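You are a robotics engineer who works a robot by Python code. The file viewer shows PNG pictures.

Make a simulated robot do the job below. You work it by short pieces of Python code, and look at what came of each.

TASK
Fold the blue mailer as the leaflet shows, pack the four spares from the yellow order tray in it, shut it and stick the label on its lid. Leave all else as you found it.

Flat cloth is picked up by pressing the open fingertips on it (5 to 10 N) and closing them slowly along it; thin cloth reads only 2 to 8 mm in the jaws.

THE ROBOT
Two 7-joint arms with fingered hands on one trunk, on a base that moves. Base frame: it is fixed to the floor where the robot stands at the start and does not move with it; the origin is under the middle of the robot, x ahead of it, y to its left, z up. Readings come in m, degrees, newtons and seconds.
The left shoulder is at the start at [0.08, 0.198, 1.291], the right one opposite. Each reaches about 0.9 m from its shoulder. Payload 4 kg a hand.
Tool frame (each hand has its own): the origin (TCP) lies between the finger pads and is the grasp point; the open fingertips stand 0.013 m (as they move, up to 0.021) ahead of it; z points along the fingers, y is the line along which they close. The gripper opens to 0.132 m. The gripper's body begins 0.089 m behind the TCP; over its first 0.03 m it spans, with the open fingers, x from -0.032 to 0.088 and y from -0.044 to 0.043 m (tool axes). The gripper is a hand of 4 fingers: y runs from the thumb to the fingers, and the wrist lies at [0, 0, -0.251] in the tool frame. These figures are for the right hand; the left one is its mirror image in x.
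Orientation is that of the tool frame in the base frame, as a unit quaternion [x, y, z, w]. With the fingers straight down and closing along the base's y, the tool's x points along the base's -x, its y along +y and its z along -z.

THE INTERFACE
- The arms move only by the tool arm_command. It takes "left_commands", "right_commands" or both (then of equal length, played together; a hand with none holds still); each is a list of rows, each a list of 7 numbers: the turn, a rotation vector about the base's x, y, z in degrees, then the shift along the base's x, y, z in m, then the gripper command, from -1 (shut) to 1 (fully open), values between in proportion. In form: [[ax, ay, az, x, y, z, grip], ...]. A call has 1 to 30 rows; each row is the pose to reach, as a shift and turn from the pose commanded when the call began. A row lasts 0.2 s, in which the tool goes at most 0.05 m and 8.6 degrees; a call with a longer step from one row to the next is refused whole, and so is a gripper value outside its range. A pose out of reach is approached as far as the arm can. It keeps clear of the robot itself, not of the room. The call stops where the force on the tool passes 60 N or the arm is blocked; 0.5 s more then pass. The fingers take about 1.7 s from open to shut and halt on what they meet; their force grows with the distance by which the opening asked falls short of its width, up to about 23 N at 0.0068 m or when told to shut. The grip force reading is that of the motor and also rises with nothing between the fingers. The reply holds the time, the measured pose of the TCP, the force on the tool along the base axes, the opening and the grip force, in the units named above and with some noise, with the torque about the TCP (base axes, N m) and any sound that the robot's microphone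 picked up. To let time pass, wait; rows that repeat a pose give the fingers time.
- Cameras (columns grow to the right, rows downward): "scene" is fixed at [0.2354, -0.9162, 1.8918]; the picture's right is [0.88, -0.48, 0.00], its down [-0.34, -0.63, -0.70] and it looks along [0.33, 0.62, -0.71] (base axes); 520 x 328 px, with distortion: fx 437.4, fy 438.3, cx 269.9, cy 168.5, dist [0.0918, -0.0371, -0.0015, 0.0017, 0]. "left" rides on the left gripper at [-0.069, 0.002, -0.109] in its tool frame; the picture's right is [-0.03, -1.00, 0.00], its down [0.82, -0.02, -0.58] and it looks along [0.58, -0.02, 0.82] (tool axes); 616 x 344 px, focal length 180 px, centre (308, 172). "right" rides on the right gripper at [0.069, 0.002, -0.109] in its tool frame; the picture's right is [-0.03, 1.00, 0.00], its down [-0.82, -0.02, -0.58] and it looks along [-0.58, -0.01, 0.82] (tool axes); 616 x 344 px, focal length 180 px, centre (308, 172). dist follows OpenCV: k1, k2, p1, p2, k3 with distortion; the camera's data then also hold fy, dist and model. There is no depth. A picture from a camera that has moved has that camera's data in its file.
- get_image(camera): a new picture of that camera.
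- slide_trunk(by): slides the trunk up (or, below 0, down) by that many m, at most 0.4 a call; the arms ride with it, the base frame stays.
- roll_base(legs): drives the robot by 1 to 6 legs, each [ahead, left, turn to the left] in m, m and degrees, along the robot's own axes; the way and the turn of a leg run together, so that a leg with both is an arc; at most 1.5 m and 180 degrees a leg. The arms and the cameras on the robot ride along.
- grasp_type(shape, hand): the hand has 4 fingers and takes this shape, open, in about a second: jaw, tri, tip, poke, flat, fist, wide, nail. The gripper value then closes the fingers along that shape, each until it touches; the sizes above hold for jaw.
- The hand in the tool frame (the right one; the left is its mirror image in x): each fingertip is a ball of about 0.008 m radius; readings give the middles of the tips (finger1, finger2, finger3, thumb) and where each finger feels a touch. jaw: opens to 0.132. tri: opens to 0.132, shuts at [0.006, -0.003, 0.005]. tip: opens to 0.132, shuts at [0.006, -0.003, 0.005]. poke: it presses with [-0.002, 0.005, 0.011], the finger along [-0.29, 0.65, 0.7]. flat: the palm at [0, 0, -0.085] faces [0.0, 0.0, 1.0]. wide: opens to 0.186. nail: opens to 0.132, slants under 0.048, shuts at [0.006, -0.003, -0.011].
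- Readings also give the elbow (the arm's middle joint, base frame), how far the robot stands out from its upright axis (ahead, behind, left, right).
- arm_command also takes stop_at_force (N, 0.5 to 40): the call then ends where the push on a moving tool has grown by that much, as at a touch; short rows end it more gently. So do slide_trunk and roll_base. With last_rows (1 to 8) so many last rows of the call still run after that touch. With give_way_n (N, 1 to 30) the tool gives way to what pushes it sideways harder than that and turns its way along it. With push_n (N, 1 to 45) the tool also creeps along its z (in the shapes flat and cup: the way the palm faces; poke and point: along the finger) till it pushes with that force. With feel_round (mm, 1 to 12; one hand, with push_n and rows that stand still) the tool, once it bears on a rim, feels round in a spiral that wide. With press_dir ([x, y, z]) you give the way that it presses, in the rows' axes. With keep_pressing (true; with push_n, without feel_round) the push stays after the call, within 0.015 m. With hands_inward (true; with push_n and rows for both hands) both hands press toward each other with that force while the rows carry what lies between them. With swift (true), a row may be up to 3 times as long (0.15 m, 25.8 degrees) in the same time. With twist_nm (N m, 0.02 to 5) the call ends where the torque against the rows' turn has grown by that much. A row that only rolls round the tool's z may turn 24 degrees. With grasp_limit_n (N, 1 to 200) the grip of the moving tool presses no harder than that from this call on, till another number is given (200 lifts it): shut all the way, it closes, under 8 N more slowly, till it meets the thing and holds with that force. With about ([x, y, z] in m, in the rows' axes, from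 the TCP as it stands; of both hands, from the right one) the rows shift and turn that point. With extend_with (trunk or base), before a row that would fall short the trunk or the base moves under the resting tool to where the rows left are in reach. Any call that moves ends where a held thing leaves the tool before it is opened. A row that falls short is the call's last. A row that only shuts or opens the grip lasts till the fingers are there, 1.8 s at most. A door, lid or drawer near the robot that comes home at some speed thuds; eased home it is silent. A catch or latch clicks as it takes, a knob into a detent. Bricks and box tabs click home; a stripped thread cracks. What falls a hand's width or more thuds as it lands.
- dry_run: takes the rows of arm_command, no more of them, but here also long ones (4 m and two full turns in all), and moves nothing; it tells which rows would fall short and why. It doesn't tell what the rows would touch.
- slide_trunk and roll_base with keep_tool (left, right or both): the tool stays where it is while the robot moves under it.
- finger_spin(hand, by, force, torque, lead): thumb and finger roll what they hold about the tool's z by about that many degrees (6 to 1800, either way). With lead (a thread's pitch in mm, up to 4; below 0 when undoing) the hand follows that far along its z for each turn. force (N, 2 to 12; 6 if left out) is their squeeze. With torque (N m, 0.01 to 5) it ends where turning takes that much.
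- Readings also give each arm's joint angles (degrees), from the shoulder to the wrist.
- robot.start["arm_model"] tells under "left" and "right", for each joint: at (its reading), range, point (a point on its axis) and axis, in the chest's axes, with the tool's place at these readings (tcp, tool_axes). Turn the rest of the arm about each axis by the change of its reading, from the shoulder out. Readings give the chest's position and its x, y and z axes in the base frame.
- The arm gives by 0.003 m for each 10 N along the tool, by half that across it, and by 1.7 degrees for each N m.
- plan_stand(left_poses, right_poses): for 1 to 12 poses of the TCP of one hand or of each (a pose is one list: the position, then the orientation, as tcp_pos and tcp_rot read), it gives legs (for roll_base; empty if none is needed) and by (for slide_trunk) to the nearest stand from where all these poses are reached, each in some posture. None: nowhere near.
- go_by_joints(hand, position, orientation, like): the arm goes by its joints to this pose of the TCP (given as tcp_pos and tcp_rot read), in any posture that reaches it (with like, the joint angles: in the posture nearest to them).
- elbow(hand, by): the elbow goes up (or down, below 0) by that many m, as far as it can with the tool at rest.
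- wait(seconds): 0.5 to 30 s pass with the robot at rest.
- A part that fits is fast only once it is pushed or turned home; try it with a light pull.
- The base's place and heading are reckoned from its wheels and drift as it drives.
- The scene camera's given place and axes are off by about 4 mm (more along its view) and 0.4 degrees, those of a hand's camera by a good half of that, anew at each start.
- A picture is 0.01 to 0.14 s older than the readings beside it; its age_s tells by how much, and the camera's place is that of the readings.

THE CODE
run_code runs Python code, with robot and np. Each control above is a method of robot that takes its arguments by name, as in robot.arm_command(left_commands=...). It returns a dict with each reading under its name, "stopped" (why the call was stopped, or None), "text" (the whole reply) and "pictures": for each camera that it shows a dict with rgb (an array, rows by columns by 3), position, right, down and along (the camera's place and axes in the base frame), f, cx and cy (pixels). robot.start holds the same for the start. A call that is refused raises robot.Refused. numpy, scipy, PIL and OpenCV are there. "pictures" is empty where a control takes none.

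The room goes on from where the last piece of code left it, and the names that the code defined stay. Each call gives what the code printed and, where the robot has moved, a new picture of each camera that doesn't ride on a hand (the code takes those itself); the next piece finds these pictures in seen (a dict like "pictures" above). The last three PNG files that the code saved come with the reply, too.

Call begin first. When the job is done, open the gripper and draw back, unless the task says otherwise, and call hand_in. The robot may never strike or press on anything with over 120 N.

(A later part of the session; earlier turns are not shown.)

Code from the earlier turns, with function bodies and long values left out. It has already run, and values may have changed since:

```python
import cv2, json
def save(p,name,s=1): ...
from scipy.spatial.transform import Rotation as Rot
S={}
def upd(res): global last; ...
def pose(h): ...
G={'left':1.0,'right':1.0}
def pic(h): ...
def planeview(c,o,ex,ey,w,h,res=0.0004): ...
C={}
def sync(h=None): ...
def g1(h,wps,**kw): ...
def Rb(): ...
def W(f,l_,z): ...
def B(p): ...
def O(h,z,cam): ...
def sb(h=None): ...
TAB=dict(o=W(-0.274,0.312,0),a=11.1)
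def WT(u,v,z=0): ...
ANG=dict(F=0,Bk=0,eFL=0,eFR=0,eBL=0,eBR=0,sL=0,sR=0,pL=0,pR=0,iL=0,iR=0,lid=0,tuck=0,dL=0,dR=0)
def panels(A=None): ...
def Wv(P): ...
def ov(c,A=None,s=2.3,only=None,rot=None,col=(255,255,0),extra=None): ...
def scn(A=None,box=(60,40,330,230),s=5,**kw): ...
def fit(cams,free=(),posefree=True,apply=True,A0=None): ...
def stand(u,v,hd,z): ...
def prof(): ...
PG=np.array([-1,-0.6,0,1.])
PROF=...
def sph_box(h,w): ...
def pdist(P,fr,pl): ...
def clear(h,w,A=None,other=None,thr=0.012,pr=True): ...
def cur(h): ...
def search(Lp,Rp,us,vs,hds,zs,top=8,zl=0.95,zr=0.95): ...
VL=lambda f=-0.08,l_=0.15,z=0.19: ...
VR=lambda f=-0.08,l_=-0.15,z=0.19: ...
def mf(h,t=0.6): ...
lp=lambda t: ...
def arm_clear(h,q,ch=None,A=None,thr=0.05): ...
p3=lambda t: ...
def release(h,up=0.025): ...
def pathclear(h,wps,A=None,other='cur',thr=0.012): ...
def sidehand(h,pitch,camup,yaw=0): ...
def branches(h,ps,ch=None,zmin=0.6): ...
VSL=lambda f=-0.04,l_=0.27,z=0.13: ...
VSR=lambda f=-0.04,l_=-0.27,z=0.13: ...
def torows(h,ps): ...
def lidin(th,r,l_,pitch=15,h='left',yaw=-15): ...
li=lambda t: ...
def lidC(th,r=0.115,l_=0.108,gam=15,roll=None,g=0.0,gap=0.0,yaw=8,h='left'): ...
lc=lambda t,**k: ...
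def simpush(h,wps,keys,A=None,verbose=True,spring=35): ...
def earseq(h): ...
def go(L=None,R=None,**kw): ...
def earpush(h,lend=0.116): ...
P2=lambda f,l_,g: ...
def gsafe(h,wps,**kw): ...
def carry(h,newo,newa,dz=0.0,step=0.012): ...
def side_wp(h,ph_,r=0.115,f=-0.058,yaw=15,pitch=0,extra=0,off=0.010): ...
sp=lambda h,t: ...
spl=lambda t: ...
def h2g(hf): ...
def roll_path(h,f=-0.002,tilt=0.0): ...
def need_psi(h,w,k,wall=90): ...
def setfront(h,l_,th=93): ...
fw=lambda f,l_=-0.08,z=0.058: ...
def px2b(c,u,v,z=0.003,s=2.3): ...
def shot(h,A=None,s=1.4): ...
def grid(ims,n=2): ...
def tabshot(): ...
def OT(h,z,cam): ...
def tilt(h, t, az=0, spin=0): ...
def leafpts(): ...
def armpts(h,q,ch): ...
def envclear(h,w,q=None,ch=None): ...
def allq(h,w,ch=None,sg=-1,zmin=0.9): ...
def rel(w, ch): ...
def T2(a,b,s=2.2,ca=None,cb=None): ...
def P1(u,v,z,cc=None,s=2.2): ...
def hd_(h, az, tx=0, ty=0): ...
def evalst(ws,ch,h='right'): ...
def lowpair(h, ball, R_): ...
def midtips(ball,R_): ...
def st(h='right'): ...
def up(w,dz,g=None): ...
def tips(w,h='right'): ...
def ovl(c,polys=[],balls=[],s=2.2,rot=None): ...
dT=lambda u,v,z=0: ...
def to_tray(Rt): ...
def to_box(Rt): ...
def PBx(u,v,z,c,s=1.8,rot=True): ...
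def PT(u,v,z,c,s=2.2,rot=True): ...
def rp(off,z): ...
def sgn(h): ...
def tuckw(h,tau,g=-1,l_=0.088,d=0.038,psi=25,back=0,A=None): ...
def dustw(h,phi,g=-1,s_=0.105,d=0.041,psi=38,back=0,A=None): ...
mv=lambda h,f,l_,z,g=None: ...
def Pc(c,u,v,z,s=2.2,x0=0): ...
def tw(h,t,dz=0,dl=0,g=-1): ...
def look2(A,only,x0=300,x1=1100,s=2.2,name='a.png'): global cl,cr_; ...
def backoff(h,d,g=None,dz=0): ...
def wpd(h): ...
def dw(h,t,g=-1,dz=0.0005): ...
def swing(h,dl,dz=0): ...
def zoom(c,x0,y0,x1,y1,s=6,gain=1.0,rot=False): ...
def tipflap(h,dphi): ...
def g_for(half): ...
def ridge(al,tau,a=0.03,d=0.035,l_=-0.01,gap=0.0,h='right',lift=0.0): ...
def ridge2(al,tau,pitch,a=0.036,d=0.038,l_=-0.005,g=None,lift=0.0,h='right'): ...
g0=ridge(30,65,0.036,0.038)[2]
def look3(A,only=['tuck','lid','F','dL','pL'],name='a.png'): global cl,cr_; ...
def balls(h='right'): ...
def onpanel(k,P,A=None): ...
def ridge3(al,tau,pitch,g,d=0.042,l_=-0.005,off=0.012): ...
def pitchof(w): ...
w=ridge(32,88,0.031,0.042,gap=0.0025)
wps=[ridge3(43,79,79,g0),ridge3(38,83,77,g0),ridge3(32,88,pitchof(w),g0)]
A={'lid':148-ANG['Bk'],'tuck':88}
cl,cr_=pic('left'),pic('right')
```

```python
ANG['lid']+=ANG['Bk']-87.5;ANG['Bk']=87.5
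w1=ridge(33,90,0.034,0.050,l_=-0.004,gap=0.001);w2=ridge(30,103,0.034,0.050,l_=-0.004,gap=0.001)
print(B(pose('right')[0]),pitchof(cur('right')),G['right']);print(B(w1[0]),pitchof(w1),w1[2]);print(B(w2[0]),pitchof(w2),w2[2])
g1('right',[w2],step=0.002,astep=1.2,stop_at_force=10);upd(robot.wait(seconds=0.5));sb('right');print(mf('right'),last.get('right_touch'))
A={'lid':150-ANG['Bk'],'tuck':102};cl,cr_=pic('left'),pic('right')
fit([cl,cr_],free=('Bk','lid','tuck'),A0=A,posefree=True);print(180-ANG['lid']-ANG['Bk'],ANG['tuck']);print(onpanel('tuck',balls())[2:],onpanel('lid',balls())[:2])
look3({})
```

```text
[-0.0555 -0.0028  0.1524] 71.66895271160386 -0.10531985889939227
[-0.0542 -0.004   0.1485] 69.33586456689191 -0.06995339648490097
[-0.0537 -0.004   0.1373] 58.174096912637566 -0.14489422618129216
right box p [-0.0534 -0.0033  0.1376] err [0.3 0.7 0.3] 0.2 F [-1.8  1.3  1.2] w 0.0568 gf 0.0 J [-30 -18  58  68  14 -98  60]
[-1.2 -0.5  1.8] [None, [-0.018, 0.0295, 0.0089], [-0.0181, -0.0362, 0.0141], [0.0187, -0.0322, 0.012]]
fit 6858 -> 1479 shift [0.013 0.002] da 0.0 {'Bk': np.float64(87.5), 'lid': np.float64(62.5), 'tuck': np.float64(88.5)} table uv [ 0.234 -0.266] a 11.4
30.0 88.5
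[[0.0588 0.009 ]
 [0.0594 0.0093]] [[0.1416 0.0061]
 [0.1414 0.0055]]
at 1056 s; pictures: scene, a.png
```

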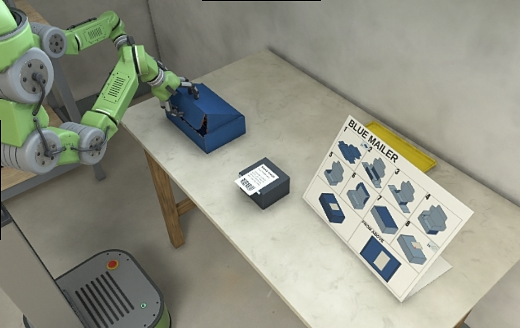

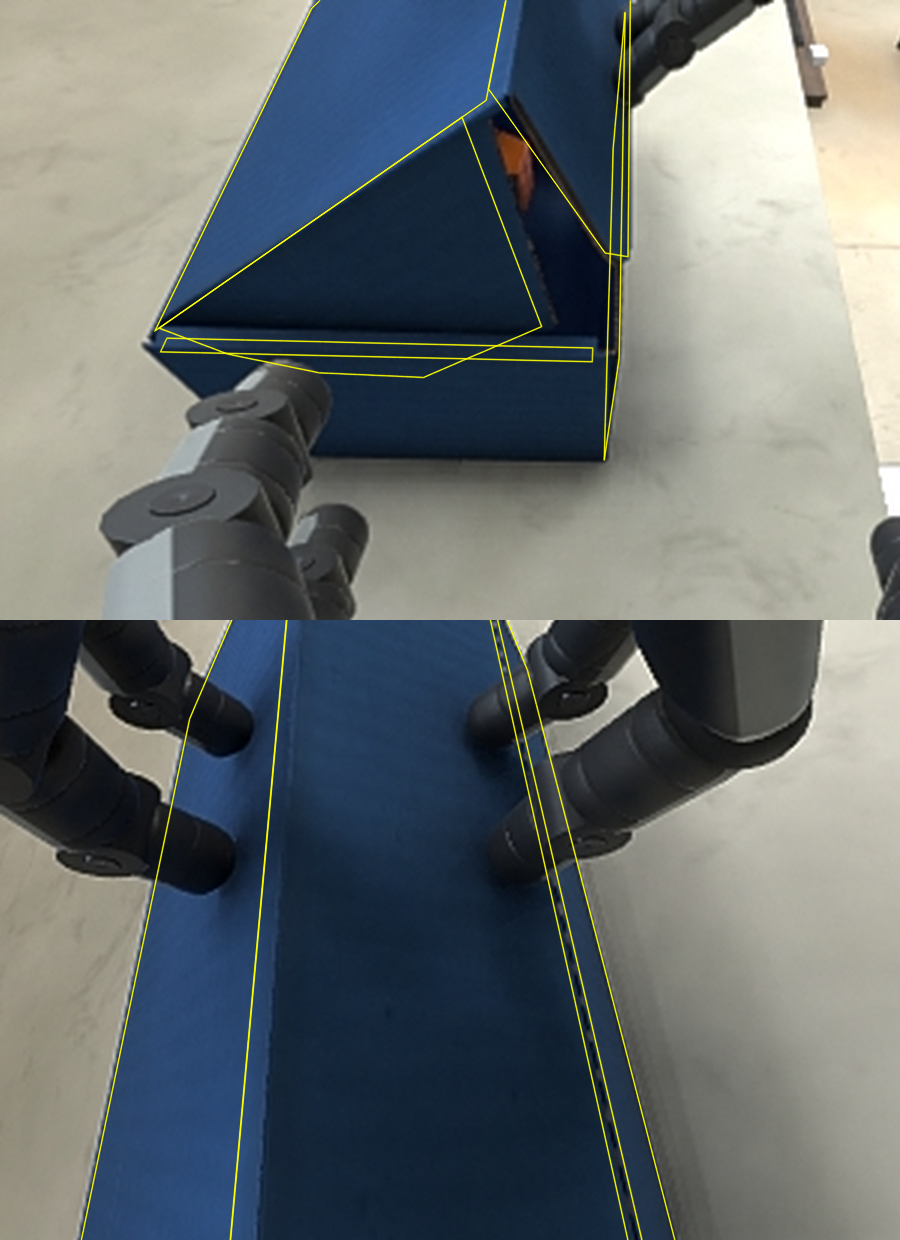

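```python
def legclear(u,v,hd):
    a=np.radians(hd-TAB['a']);d=np.array([0.064-u,-0.076-v]);q=np.abs([d[0]*np.cos(a)+d[1]*np.sin(a),-d[0]*np.sin(a)+d[1]*np.cos(a)])
    return np.linalg.norm(np.maximum(q-0.195,0))-0.08-0.03
def bstop(side,fw=0,g=0.2,l_=0.0,z=0.03,gap=0.0):
    # left hand, closing axis along l, flat side to the back wall; side: lean of wrist to the left; camera at the back
    zz=np.array([np.tan(np.radians(fw)),-np.tan(np.radians(side)),-1]);R_=O('left',zz,[1,0,0])
    w=(W(0.12,l_,z),R_,g);P,r_,k=sph_box('left',w);m=(P[:,2]<0.08)
    df=0.087+gap-(P[m,0]-r_[m]).min();dz=0.008-(P[:,2]-r_).min()
    return (W(0.12+df,l_,z+max(dz,0)),R_,g)
wRc=cur('right');wRe=(W(-0.075,-0.005,0.105),wRc[1],0)
for side,g in ((0,0),(30,-0.6),(45,-1),(60,-1)):
    wb=bstop(side,0,g);print(side,B(wb[0]).round(3),clear('left',wb,None,wRc,0.015))
    res=[]
    for u in np.arange(-0.38,-0.15,0.03):
        for v in np.arange(-0.45,-0.05,0.05):
            for hd in (11,0,-10,-20,-30):
                if legclear(u,v,hd)<0.035: continue
                for z in (1.28,1.35,1.42):
                    ch=stand(u,v,hd,z);r=allq('left',wb,ch,-1,0.9)
                    if r is None or r[1]<5: continue
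                    rr=[allq('right',w,ch,-1,0.9) for w in (wRc,wRe)]
                    if any(x is None for x in rr): continue
                    sh=ch[0]+ch[1]@np.array([0.073,-0.198,0]);dist=min(np.linalg.norm((w[0]-w[1].apply([0,0,0.251])-sh)[:2]) for w in (wRc,wRe))
                    res.append((round(dist,3),round(r[1]),[round(x[1]) for x in rr],round(u,2),round(v,2),hd,z,round(legclear(u,v,hd),3),rr[1][0].round().astype(int).tolist()))
    res.sort(reverse=True)
    for r in res[:4]: print('  ',r)
```

```text
0 [ 0.114 -0.     0.03 ] {'Bk': (-1, 'fing'), 'lid': (-1, 'fing')}
   (np.float64(0.61), 40, [23, 22], np.float64(-0.38), np.float64(-0.45), -30, 1.35, np.float64(0.269), [-79, 56, 8, 24, 0, -75, 65])
   (np.float64(0.61), 33, [26, 28], np.float64(-0.38), np.float64(-0.45), -30, 1.28, np.float64(0.269), [-79, 52, 17, 31, 7, -89, 65])
   (np.float64(0.589), 34, [35, 34], np.float64(-0.38), np.float64(-0.45), -20, 1.28, np.float64(0.245), [-72, 45, 19, 42, 9, -98, 70])
   (np.float64(0.589), 34, [31, 29], np.float64(-0.38), np.float64(-0.45), -20, 1.35, np.float64(0.245), [-72, 43, 20, 31, 2, -83, 68])
30 [ 0.114 -0.     0.03 ] {'floor': (10, 'fing'), 'Bk': (-1, 'fing'), 'lid': (-1, 'fing'), 'table': (8, 'fing')}
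   (np.float64(0.61), 30, [26, 28], np.float64(-0.38), np.float64(-0.45), -30, 1.28, np.float64(0.269), [-79, 52, 17, 31, 7, -89, 65])
   (np.float64(0.61), 22, [23, 22], np.float64(-0.38), np.float64(-0.45), -30, 1.35, np.float64(0.269), [-79, 56, 8, 24, 0, -75, 65])
   (np.float64(0.589), 30, [35, 34], np.float64(-0.38), np.float64(-0.45), -20, 1.28, np.float64(0.245), [-72, 45, 19, 42, 9, -98, 70])
   (np.float64(0.589), 19, [31, 29], np.float64(-0.38), np.float64(-0.45), -20, 1.35, np.float64(0.245), [-72, 43, 20, 31, 2, -83, 68])
45 [ 0.121 -0.     0.03 ] {'Bk': (-1, 'body'), 'eBL': (15, 'body'), 'pL': (15, 'body'), 'lid': (-1, 'body'), 'dL': (9, 'body'), 'table': (11, 'fing')}
   (np.float64(0.61), 9, [26, 28], np.float64(-0.38), np.float64(-0.45), -30, 1.28, np.float64(0.269), [-79, 52, 17, 31, 7, -89, 65])
   (np.float64(0.587), 25, [26, 26], np.float64(-0.35), np.float64(-0.45), -30, 1.28, np.float64(0.249), [-81, 40, 33, 28, 7, -92, 68])
   (np.float64(0.581), 25, [32, 31], np.float64(-0.38), np.float64(-0.4), -30, 1.28, np.float64(0.231), [-76, 40, 27, 39, 11, -95, 62])
   (np.float64(0.567), 27, [33, 33], np.float64(-0.35), np.float64(-0.45), -20, 1.28, np.float64(0.229), [-74, 33, 38, 35, 9, -99, 72])
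60 [ 0.121 -0.     0.033] {'floor': (15, 'fing'), 'Bk': (-1, 'body'), 'eBL': (1, 'body'), 'sL': (4, 'body'), 'pL': (7, 'body'), 'iL': (7, 'body'), 'lid': (0, 'body'), 'dL': (6, 'body'), 'table': (8, 'fing')}
   (np.float64(0.564), 19, [24, 24], np.float64(-0.32), np.float64(-0.45), -30, 1.28, np.float64(0.229), [-83, 31, 44, 28, 8, -96, 70])
   (np.float64(0.556), 21, [30, 30], np.float64(-0.35), np.float64(-0.4), -30, 1.28, np.float64(0.211), [-77, 29, 44, 33, 11, -96, 64])
   (np.float64(0.555), 16, [36, 36], np.float64(-0.38), np.float64(-0.35), -30, 1.28, np.float64(0.193), [-71, 29, 40, 38, 14, -96, 58])
   (np.float64(0.545), 22, [31, 30], np.float64(-0.32), np.float64(-0.45), -20, 1.28, np.float64(0.214), [-77, 25, 46, 37, 10, -102, 75])
at 1056 s; pictures: none, as the robot has not moved
```

```python
cl=pic('left')
def sideview(c,l_,f0=-0.13,f1=0.12,z0=-0.01,z1=0.19,res=0.0002,gain=1.7):
    im=planeview(c,W(f1,l_,z1),Rb().apply([-1,0,0]),np.array([0,0,-1.]),f1-f0,z1-z0,res)
    im=(255*np.clip(im/255.*gain,0,1)**0.8).astype(np.uint8)
    for f in np.arange(-0.12,f1,0.02):
        x=int((f1-f)/res);cv2.line(im,(x,0),(x,12),(255,255,0),1);cv2.putText(im,'%d'%round(f*1000),(x-12,26),0,0.45,(255,255,0),1)
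    for z in np.arange(0,z1,0.02):
        y=int((z1-z)/res);cv2.line(im,(0,y),(12,y),(255,255,0),1);cv2.putText(im,'%d'%round(z*1000),(14,y+4),0,0.45,(255,255,0),1)
    return im
print(B(cl['position']),balls())
save(sideview(cl,0.117),'a.png')
```

```text
[-0.0899  0.2679  0.2385] [[-0.0328  0.0133  0.153 ]
 [-0.0329 -0.0228  0.1524]
 [-0.0945 -0.0227  0.114 ]
 [-0.095   0.0141  0.1136]]
at 1056 s; pictures: a.png
```

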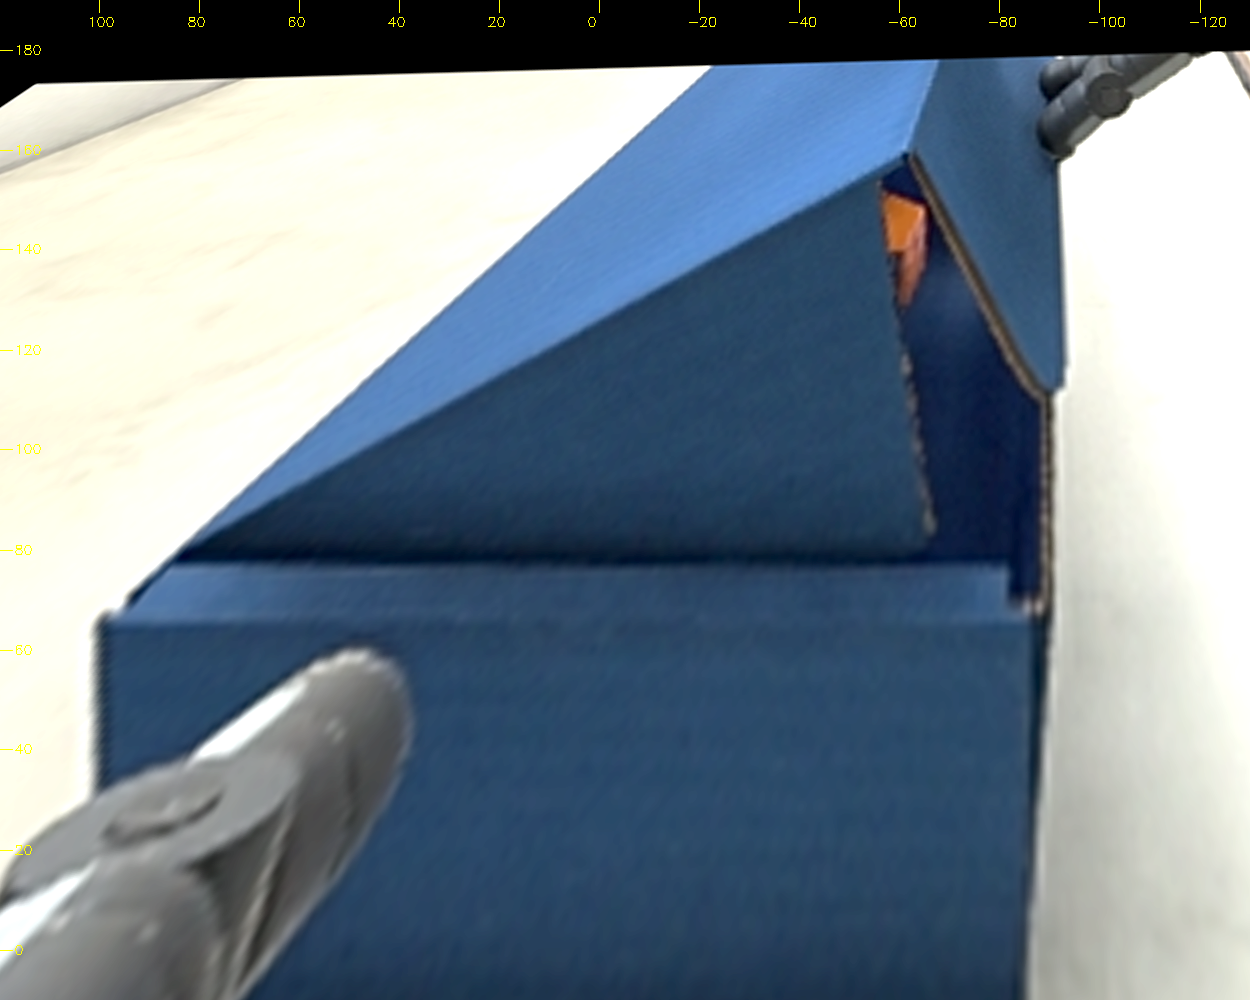

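```python
HG=np.array([0.083,0.080]);LL=0.165
def ball2(al,tau,a,d,ou=0.0088,ol=0.0065):
    A_=np.radians(al);t=np.radians(tau-al);R_=HG+LL*np.array([-np.cos(A_),np.sin(A_)])
    U=R_+a*np.array([np.cos(A_),-np.sin(A_)])+ou*np.array([np.sin(A_),np.cos(A_)])
    Lw=R_+d*np.array([-np.cos(t),-np.sin(t)])+ol*np.array([-np.sin(t),np.cos(t)]);return U,Lw
def from2(U,Lw,l_=-0.004):
    y=np.array(U)-np.array(Lw);half=np.linalg.norm(y)/2;y/=2*half;z=np.array([y[1],0,-y[0]]);m=(np.array(U)+np.array(Lw))/2
    return (Wv(np.array([m[0],l_,m[1]])-z*0.005),O('right',z,[0,1,0]),g_for(half))
print(ball2(28.6,90,0.0285,0.0547),from2(*ball2(28.6,90,0.0285,0.0547))[2],G['right'])
wps=[from2(*ball2(28.6,90,a,d,ou=0.0095)) for a,d in ((0.045,0.054),(0.06,0.053),(0.08,0.052),(0.10,0.05))]
print([(round(pitchof(w)),round(w[2],2)) for w in wps])
g1('right',wps,step=0.004,astep=2.2);upd(robot.wait(seconds=0.5));sb('right');print(mf('right'),last.get('right_touch'));print(balls())
cl=pic('left');save(sideview(cl,0.117,res=0.00025),'a.png')
```

```text
(array([-0.0326,  0.1531]), array([-0.0938,  0.1141])) -0.10704433966087702 -0.14489422618129216
[(68, 0.03), (75, 0.17), (83, 0.38), (89, 0.62)]
right box p [-0.0292 -0.0032  0.1261] err [1.4 0.8 2.3] 0.5 F [ 2.  -0.   2.4] w 0.1074 gf 5.2 J [ -21   20   50   29   41 -120   64]
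[1.9 0.2 2.8] [[0.0176, 0.054, 0.0105], [-0.0182, 0.0534, 0.0111], [-0.0182, -0.0511, 0.0092], [0.0175, -0.0495, 0.0092]]
[[ 0.0274  0.0142  0.1203]
 [ 0.027  -0.0211  0.1212]
 [-0.0866 -0.0211  0.119 ]
 [-0.0853  0.0159  0.1191]]
at 1061 s; pictures: scene, a.png
```

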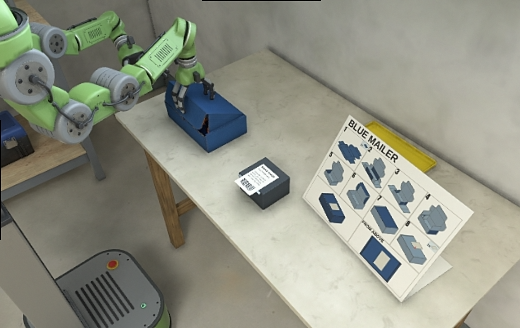

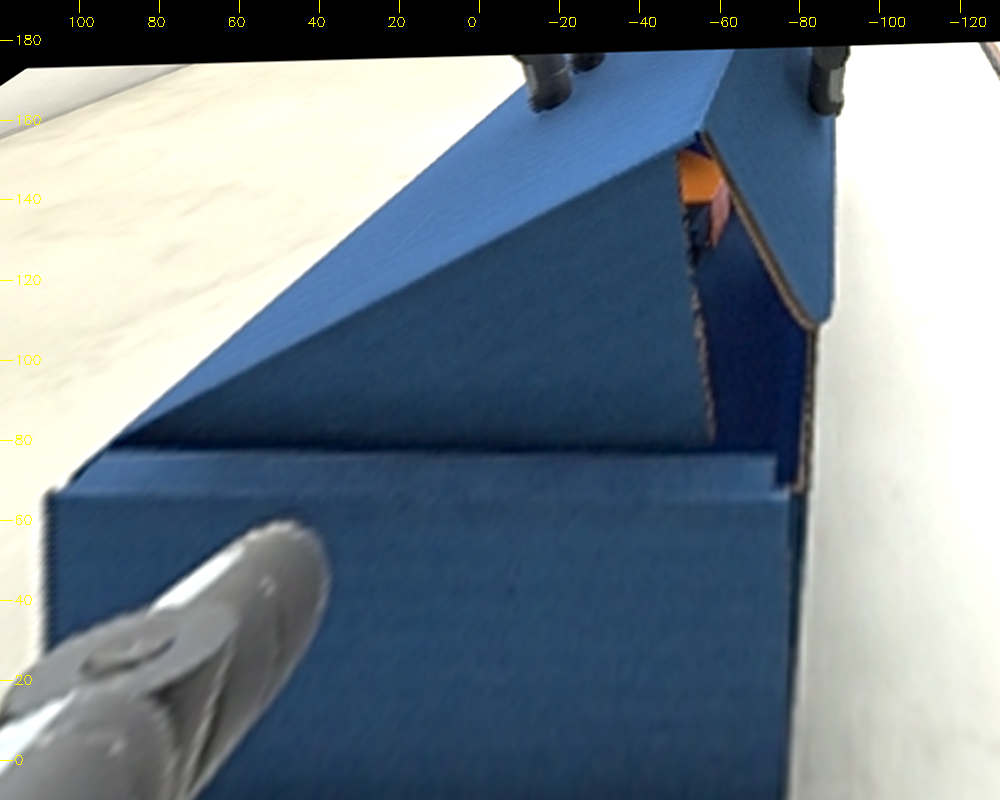

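```python
sync('right');G['right']=wps[-1][2]
g1('right',[mv('right',0.0055,0,-0.002,G['right']-0.011/0.066)],step=0.0012);upd(robot.wait(seconds=0.7));sb('right');print(mf('right'),last.get('right_touch'));print(balls())
cl=pic('left');save(sideview(cl,0.117,res=0.00025),'a.png')
```

```text
right box p [-0.0245 -0.0045  0.1224] err [-0.7 -1.3 -1.6] 0.2 F [ 0.1 -0.8  3.2] w 0.09 gf 0.8 J [ -20   21   48   28   40 -119   62]
[-0.3 -0.2  3.4] [[0.0179, 0.0513, 0.0112], [-0.0177, 0.0511, 0.0113], [-0.0178, -0.049, 0.0084], [0.0175, -0.0497, 0.0081]]
[[ 0.0293  0.0134  0.1186]
 [ 0.0292 -0.0216  0.1179]
 [-0.0799 -0.0221  0.1168]
 [-0.08    0.0141  0.1167]]
at 1064 s; pictures: scene, a.png
```

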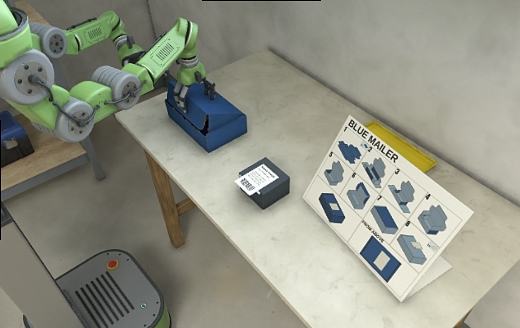

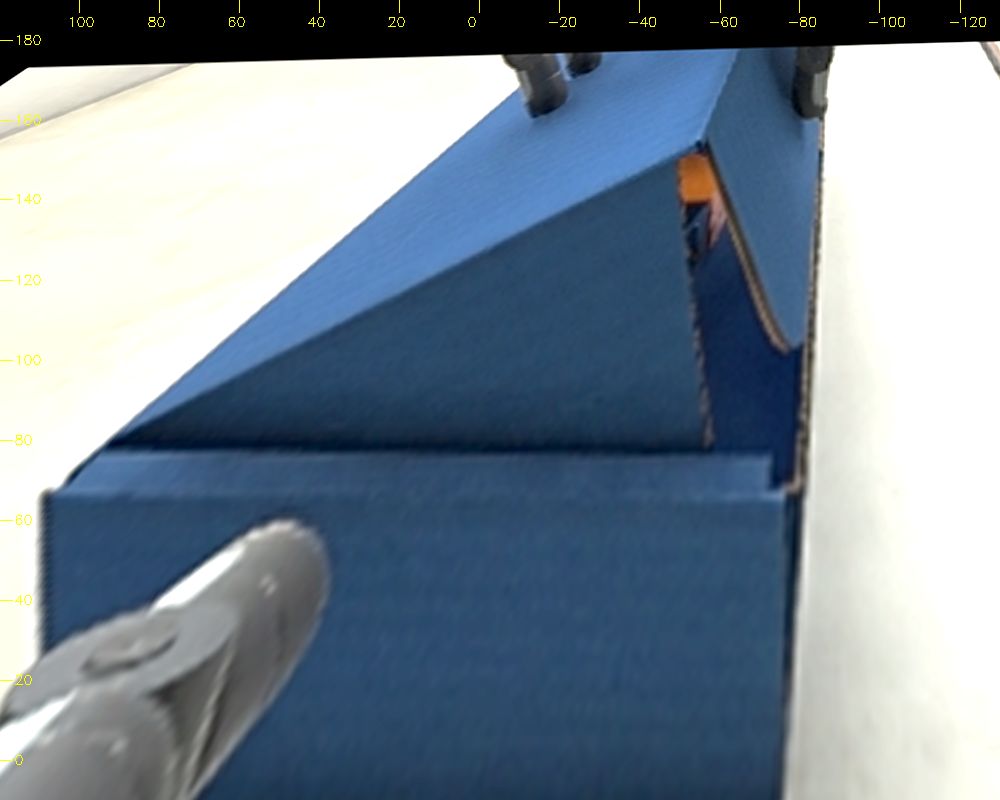

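```python
def rotlid(w,dal,hg=(0.092,0.080)):
    dR=Rot.from_rotvec(Rb().apply([0,-np.radians(dal),0]));o=W(hg[0],0,hg[1]);return (o+dR.apply(w[0]-o),dR*w[1],w[2])
sync('right')
w=mv('right',0.003,0,-0.0003,G['right']-0.006/0.066)
g1('right',[w],step=0.001);upd(robot.wait(seconds=0.6))
g1('right',[rotlid(w,3)],step=0.0015,astep=1,stop_at_force=6);sb('right');print(mf('right'),last.get('right_touch'));print(balls())
cl=pic('left');save(sideview(cl,0.117,res=0.00025),'a.png');save(ovl(pic('right'),s=1.8),'b.png')
```

```text
right box p [-0.0243 -0.0022  0.1163] err [-0.3  2.2  0.1] 0.5 F [0.3 1.7 4.3] w 0.0878 gf 0.0 J [ -21   18   49   32   37 -116   62]
[-0.7  1.3  4.3] [[0.0187, 0.0496, 0.012], [-0.0174, 0.0507, 0.0127], [-0.018, -0.0455, 0.0078], [0.0194, -0.0454, 0.008]]
[[ 0.0284  0.0154  0.1147]
 [ 0.0273 -0.0202  0.1152]
 [-0.075  -0.0202  0.1069]
 [-0.0754  0.0167  0.1075]]
at 1068 s; pictures: scene, a.png, b.png
```

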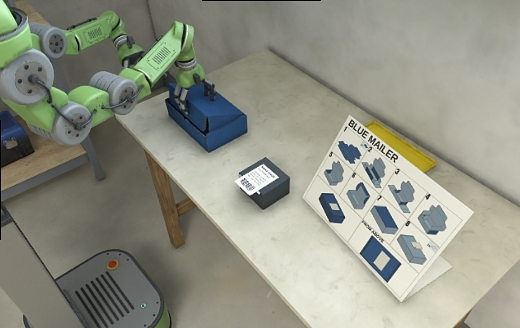

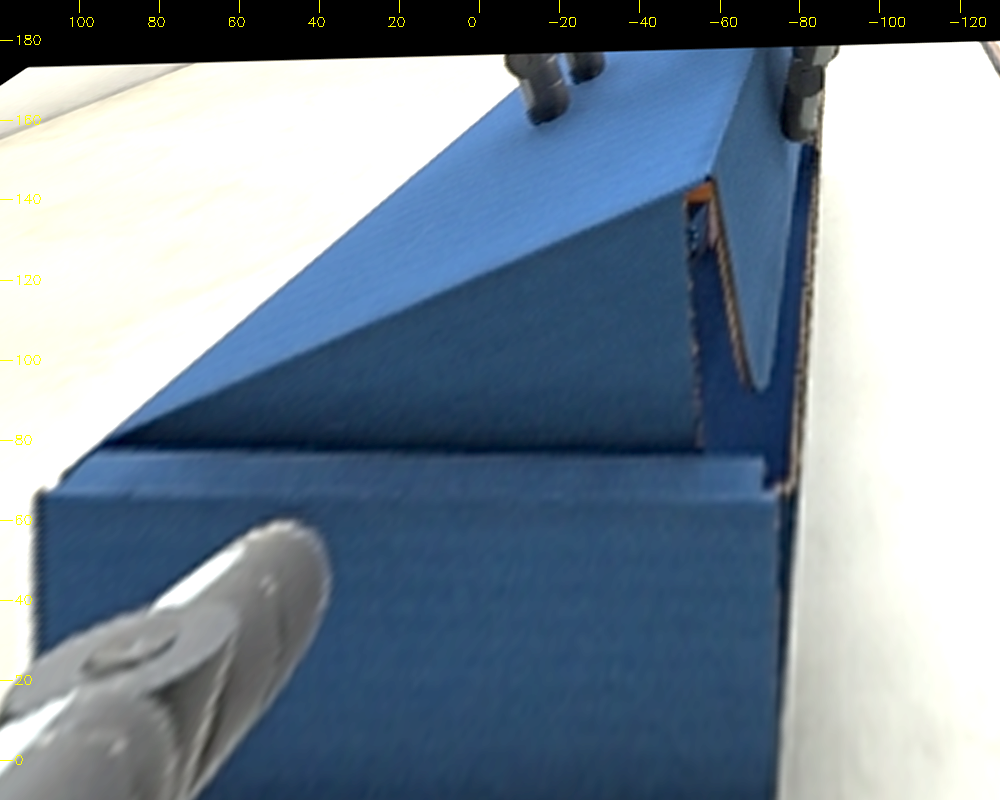

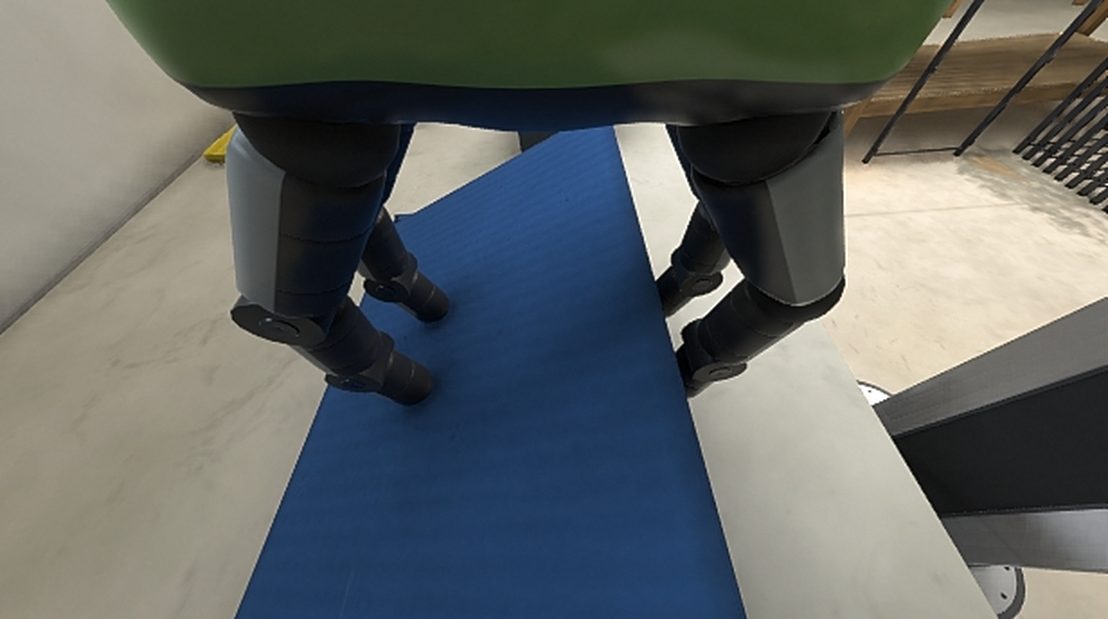

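```python
w=(C['right'][0],C['right'][1],G['right'])
g1('right',[rotlid(w,5.2)],step=0.002,astep=1,stop_at_force=6);sb('right');print(balls())
c_a=pic('left')
w=(C['right'][0],C['right'][1],G['right']);yv=w[1].apply([0,1,0])
g1('right',[(w[0]-yv*0.011,w[1],w[2]+0.022/0.066)],step=0.002);upd(robot.wait(seconds=0.7));sb('right');print(mf('right'),last.get('right_touch'));print(balls())
cl=pic('left');save(grid([sideview(c_a,0.117,z0=0.04,res=0.00025),sideview(cl,0.117,z0=0.04,res=0.00025)],1),'a.png')
```

```text
right box p [-0.0268 -0.0018  0.1059] err [0.  2.6 0.4] 0.4 F [-1.2  0.6  3.9] w 0.0879 gf 0.0 J [ -22   11   50   38   32 -111   60]
[[ 0.0241  0.0164  0.1098]
 [ 0.0243 -0.0197  0.1094]
 [-0.0771 -0.0193  0.0927]
 [-0.0786  0.0165  0.0919]]
right box p [-0.0374 -0.0025  0.1029] err [ 0.2  1.9 -0.9] 0.4 F [0.7 1.2 1.8] w 0.113 gf 0.0 J [ -23    8   52   40   33 -112   61]
[1.5 0.2 2. ] [[0.0181, 0.0609, 0.0109], [-0.0183, 0.0605, 0.0111], None, None]
[[ 0.0271  0.0144  0.1075]
 [ 0.0266 -0.022   0.1078]
 [-0.0985 -0.0197  0.0863]
 [-0.1     0.0153  0.0856]]
at 1073 s; pictures: scene, a.png
```

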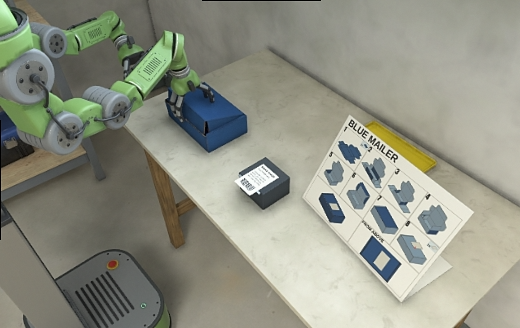

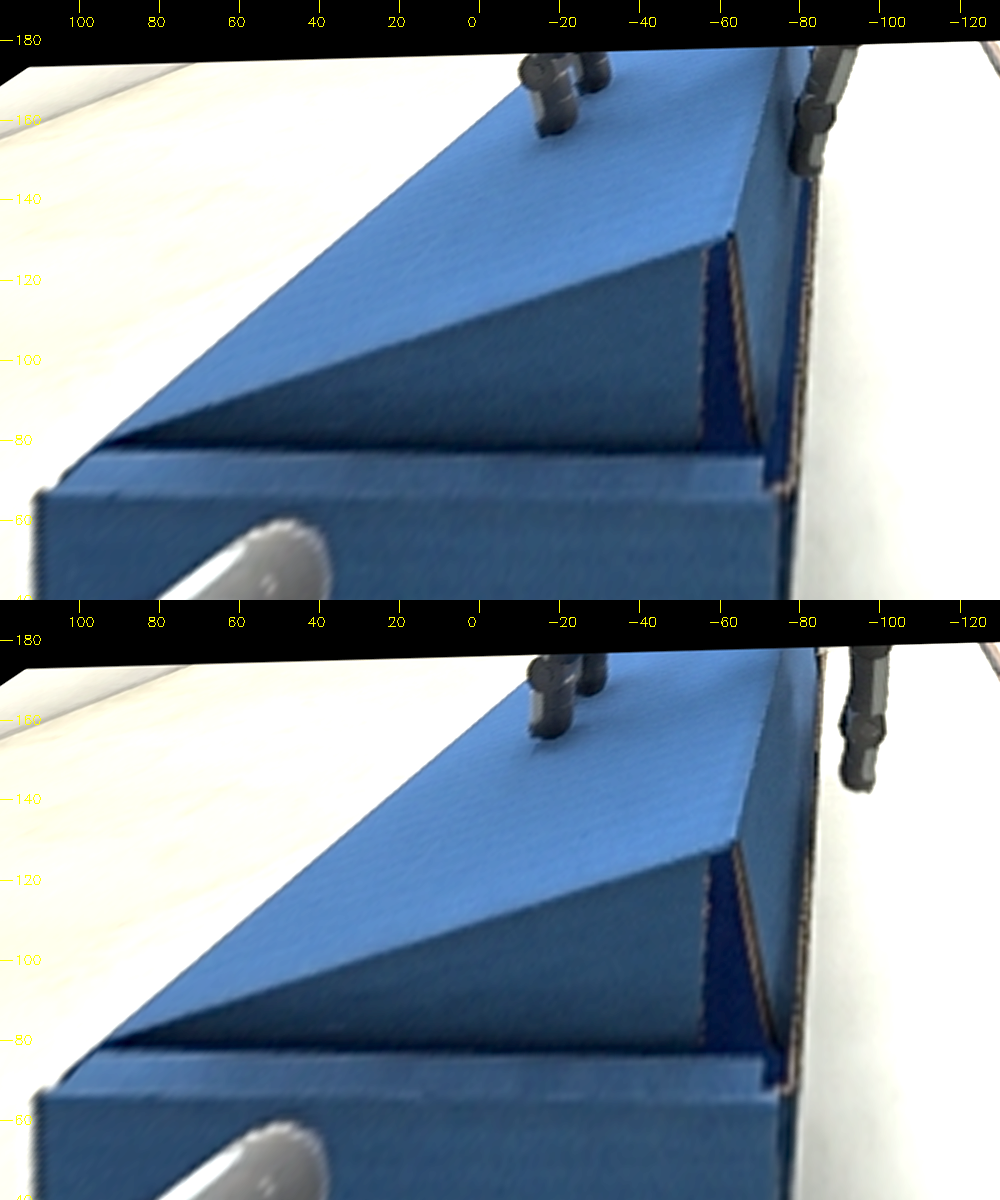

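```python
g1('right',[mv('right',-0.002,0,-0.010)],step=0.0015,stop_at_force=10);print(mf('right'));c_a=pic('left')
g1('right',[mv('right',-0.001,0,-0.008)],step=0.001,stop_at_force=8);sb('right');print(mf('right'),last.get('right_touch'));print(balls())
cl=pic('left');save(grid([sideview(c_a,0.117,z0=0.04,res=0.00025),sideview(cl,0.117,z0=0.04,res=0.00025)],1),'a.png')
```

```text
[1.  0.1 4. ]
right box p [-0.0403 -0.0033  0.0862] err [0.3 1.1 0.4] 0.7 F [-0.4  1.3  3.7] w 0.1121 gf 0.0 J [ -23    7   51   40   31 -108   59]
[-0.1  0.2  3.8] [[0.0176, 0.0637, 0.0124], [-0.0188, 0.0628, 0.0117], None, None]
[[ 0.0239  0.0139  0.0918]
 [ 0.0233 -0.0215  0.0919]
 [-0.1015 -0.02    0.0694]
 [-0.1029  0.015   0.0688]]
at 1079 s; pictures: scene, a.png
```

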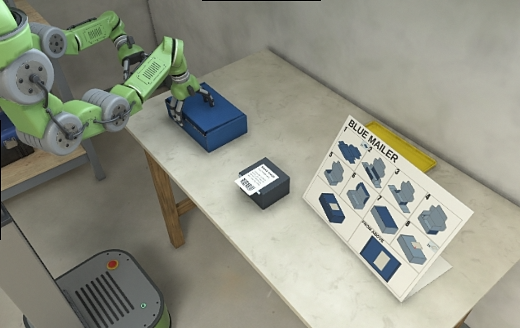

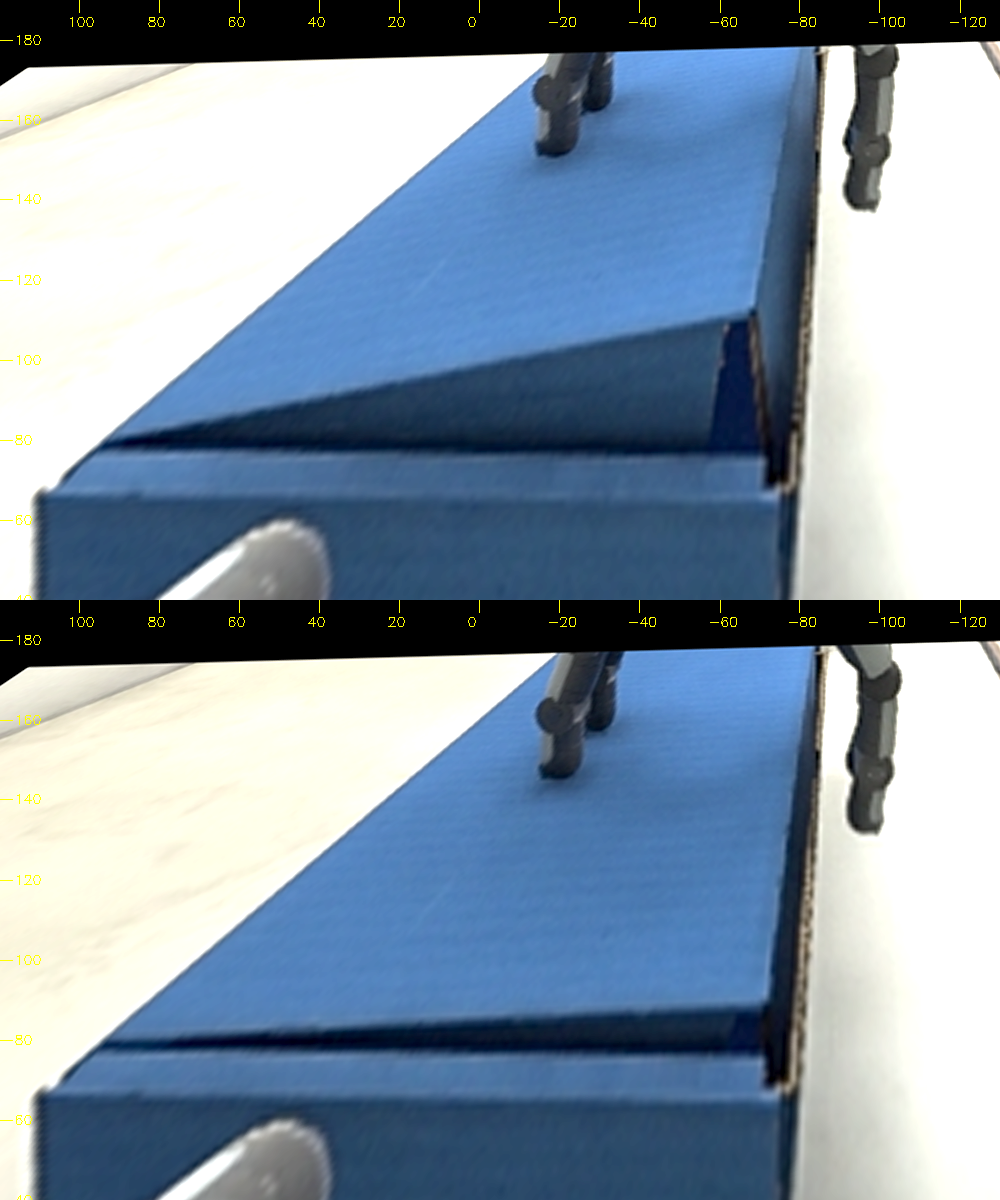

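```python
g1('right',[mv('right',0,0,-0.008)],step=0.0008,stop_at_force=7);sb('right');print(mf('right',1.5),last.get('right_touch'));print(balls())
c_a=pic('left')
sync('right');g1('right',[mv('right',0,0,0.012)],step=0.002);g1('right',[mv('right',0,0,0.05)]);upd(robot.wait(seconds=4))
cl=pic('left');save(grid([sideview(c_a,0.117,z0=0.04,res=0.00025),sideview(cl,0.117,z0=0.04,res=0.00025)],1),'a.png')
save(scn(box=(150,60,270,170),s=7,only=[]),'b.png')
```

```text
right box p [-0.0418 -0.0027  0.0795] err [-1.2  1.7  1.7] 0.7 F [-0.2 -0.4  4.6] w 0.1121 gf 0.1 J [ -23    7   50   40   30 -107   59]
[-1.4 -0.1  5.7] [[0.0184, 0.0646, 0.0123], [-0.0191, 0.0685, 0.0131], None, None]
[[ 0.0222  0.0148  0.0856]
 [ 0.0218 -0.0206  0.0857]
 [-0.103  -0.0195  0.0626]
 [-0.1045  0.0155  0.0621]]
at 1089 s; pictures: scene, a.png, b.png
```

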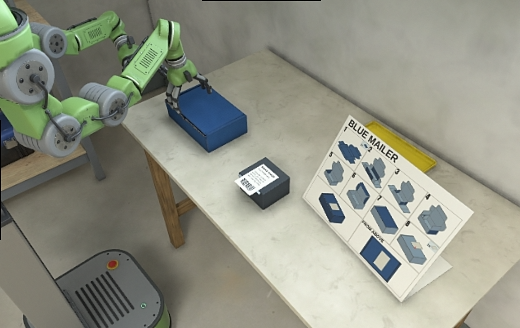

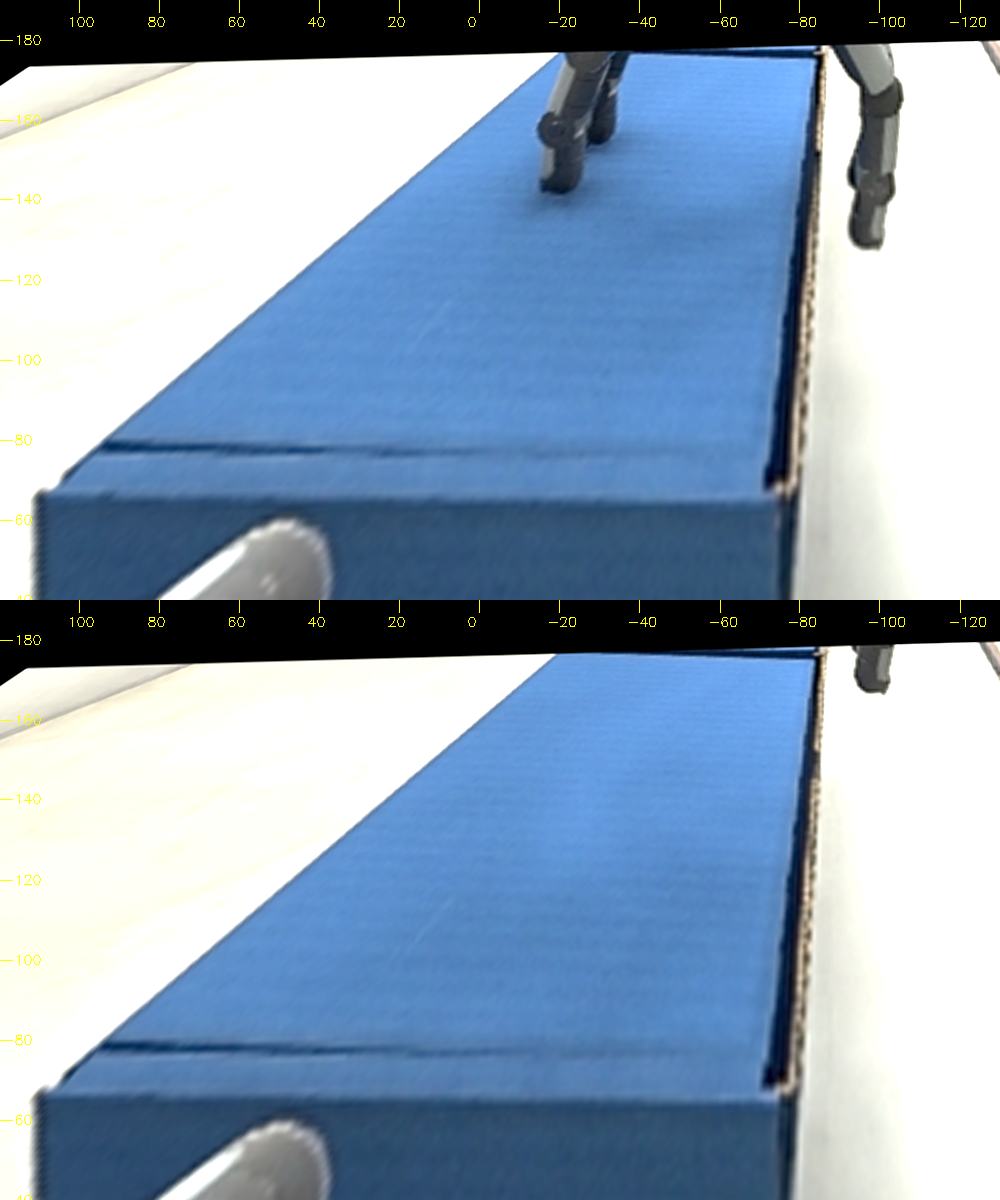

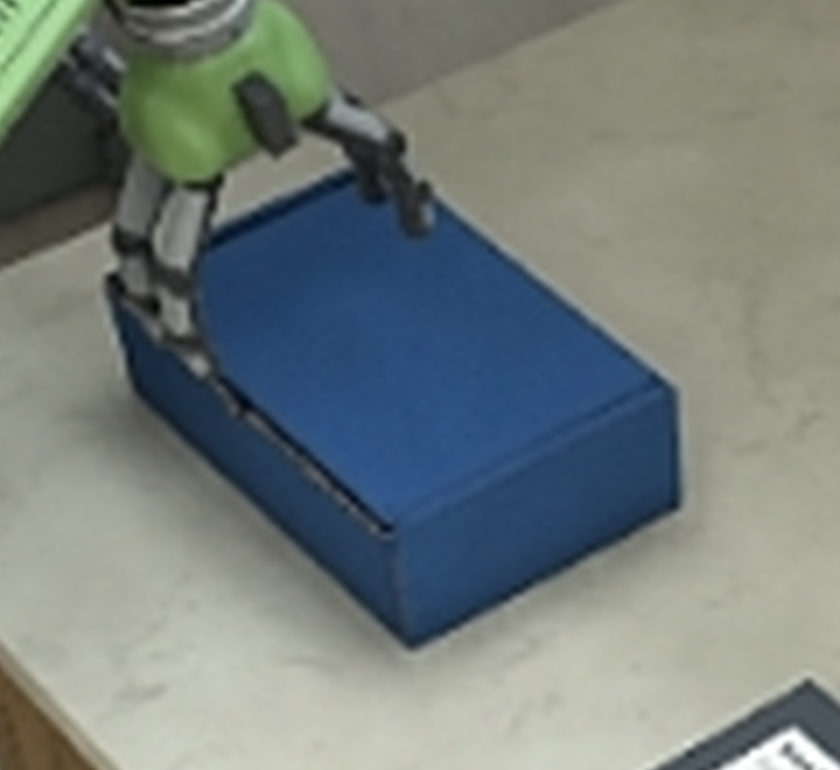

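```python
ANG.update(lid=92,Bk=88.5,tuck=88,dL=89,dR=89)
sync()
go(L=[(W(-0.06,0.22,0.22),sidehand('left',35,1,0),1)],R=[(W(-0.05,-0.03,0.2),C['right'][1],1)])
g1('right',[(WT(0.15,-0.5,0.22),hd_('right',45,10,0),1),(WT(0.17,-0.69,0.17),tilt('right',38,0),1)]);st()
d1=pic('right')
g1('right',[(WT(0.12,-0.60,0.15),hd_('right',90,-15,0),1)]);st()
d2=pic('right')
save(ovl(d1,s=2.2),'a.png');save(ovl(d2,s=2.2),'b.png')
```

```text
right T [ 0.1725 -0.6885  0.1703] F [-0.5 -0.4 -0.6] w 0.1321 gf 0.1 J [ 36 -25  71  64  48 -93  85] {'h-leaf': 153, 'h-wall': 551, 'h-tab': 147, 'a-leaf': 306, 'a-wall': 647} {} chest 1.3915
right T [ 0.1209 -0.5965  0.1491] F [-0.6 -1.1 -0.6] w 0.1321 gf 0.1 J [  10  -14   72   52   36 -137   39] {'h-leaf': 194, 'h-wall': 546, 'h-tab': 131, 'a-leaf': 318, 'a-wall': 584} {} chest 1.3922
at 1097 s; pictures: scene, a.png, b.png
```

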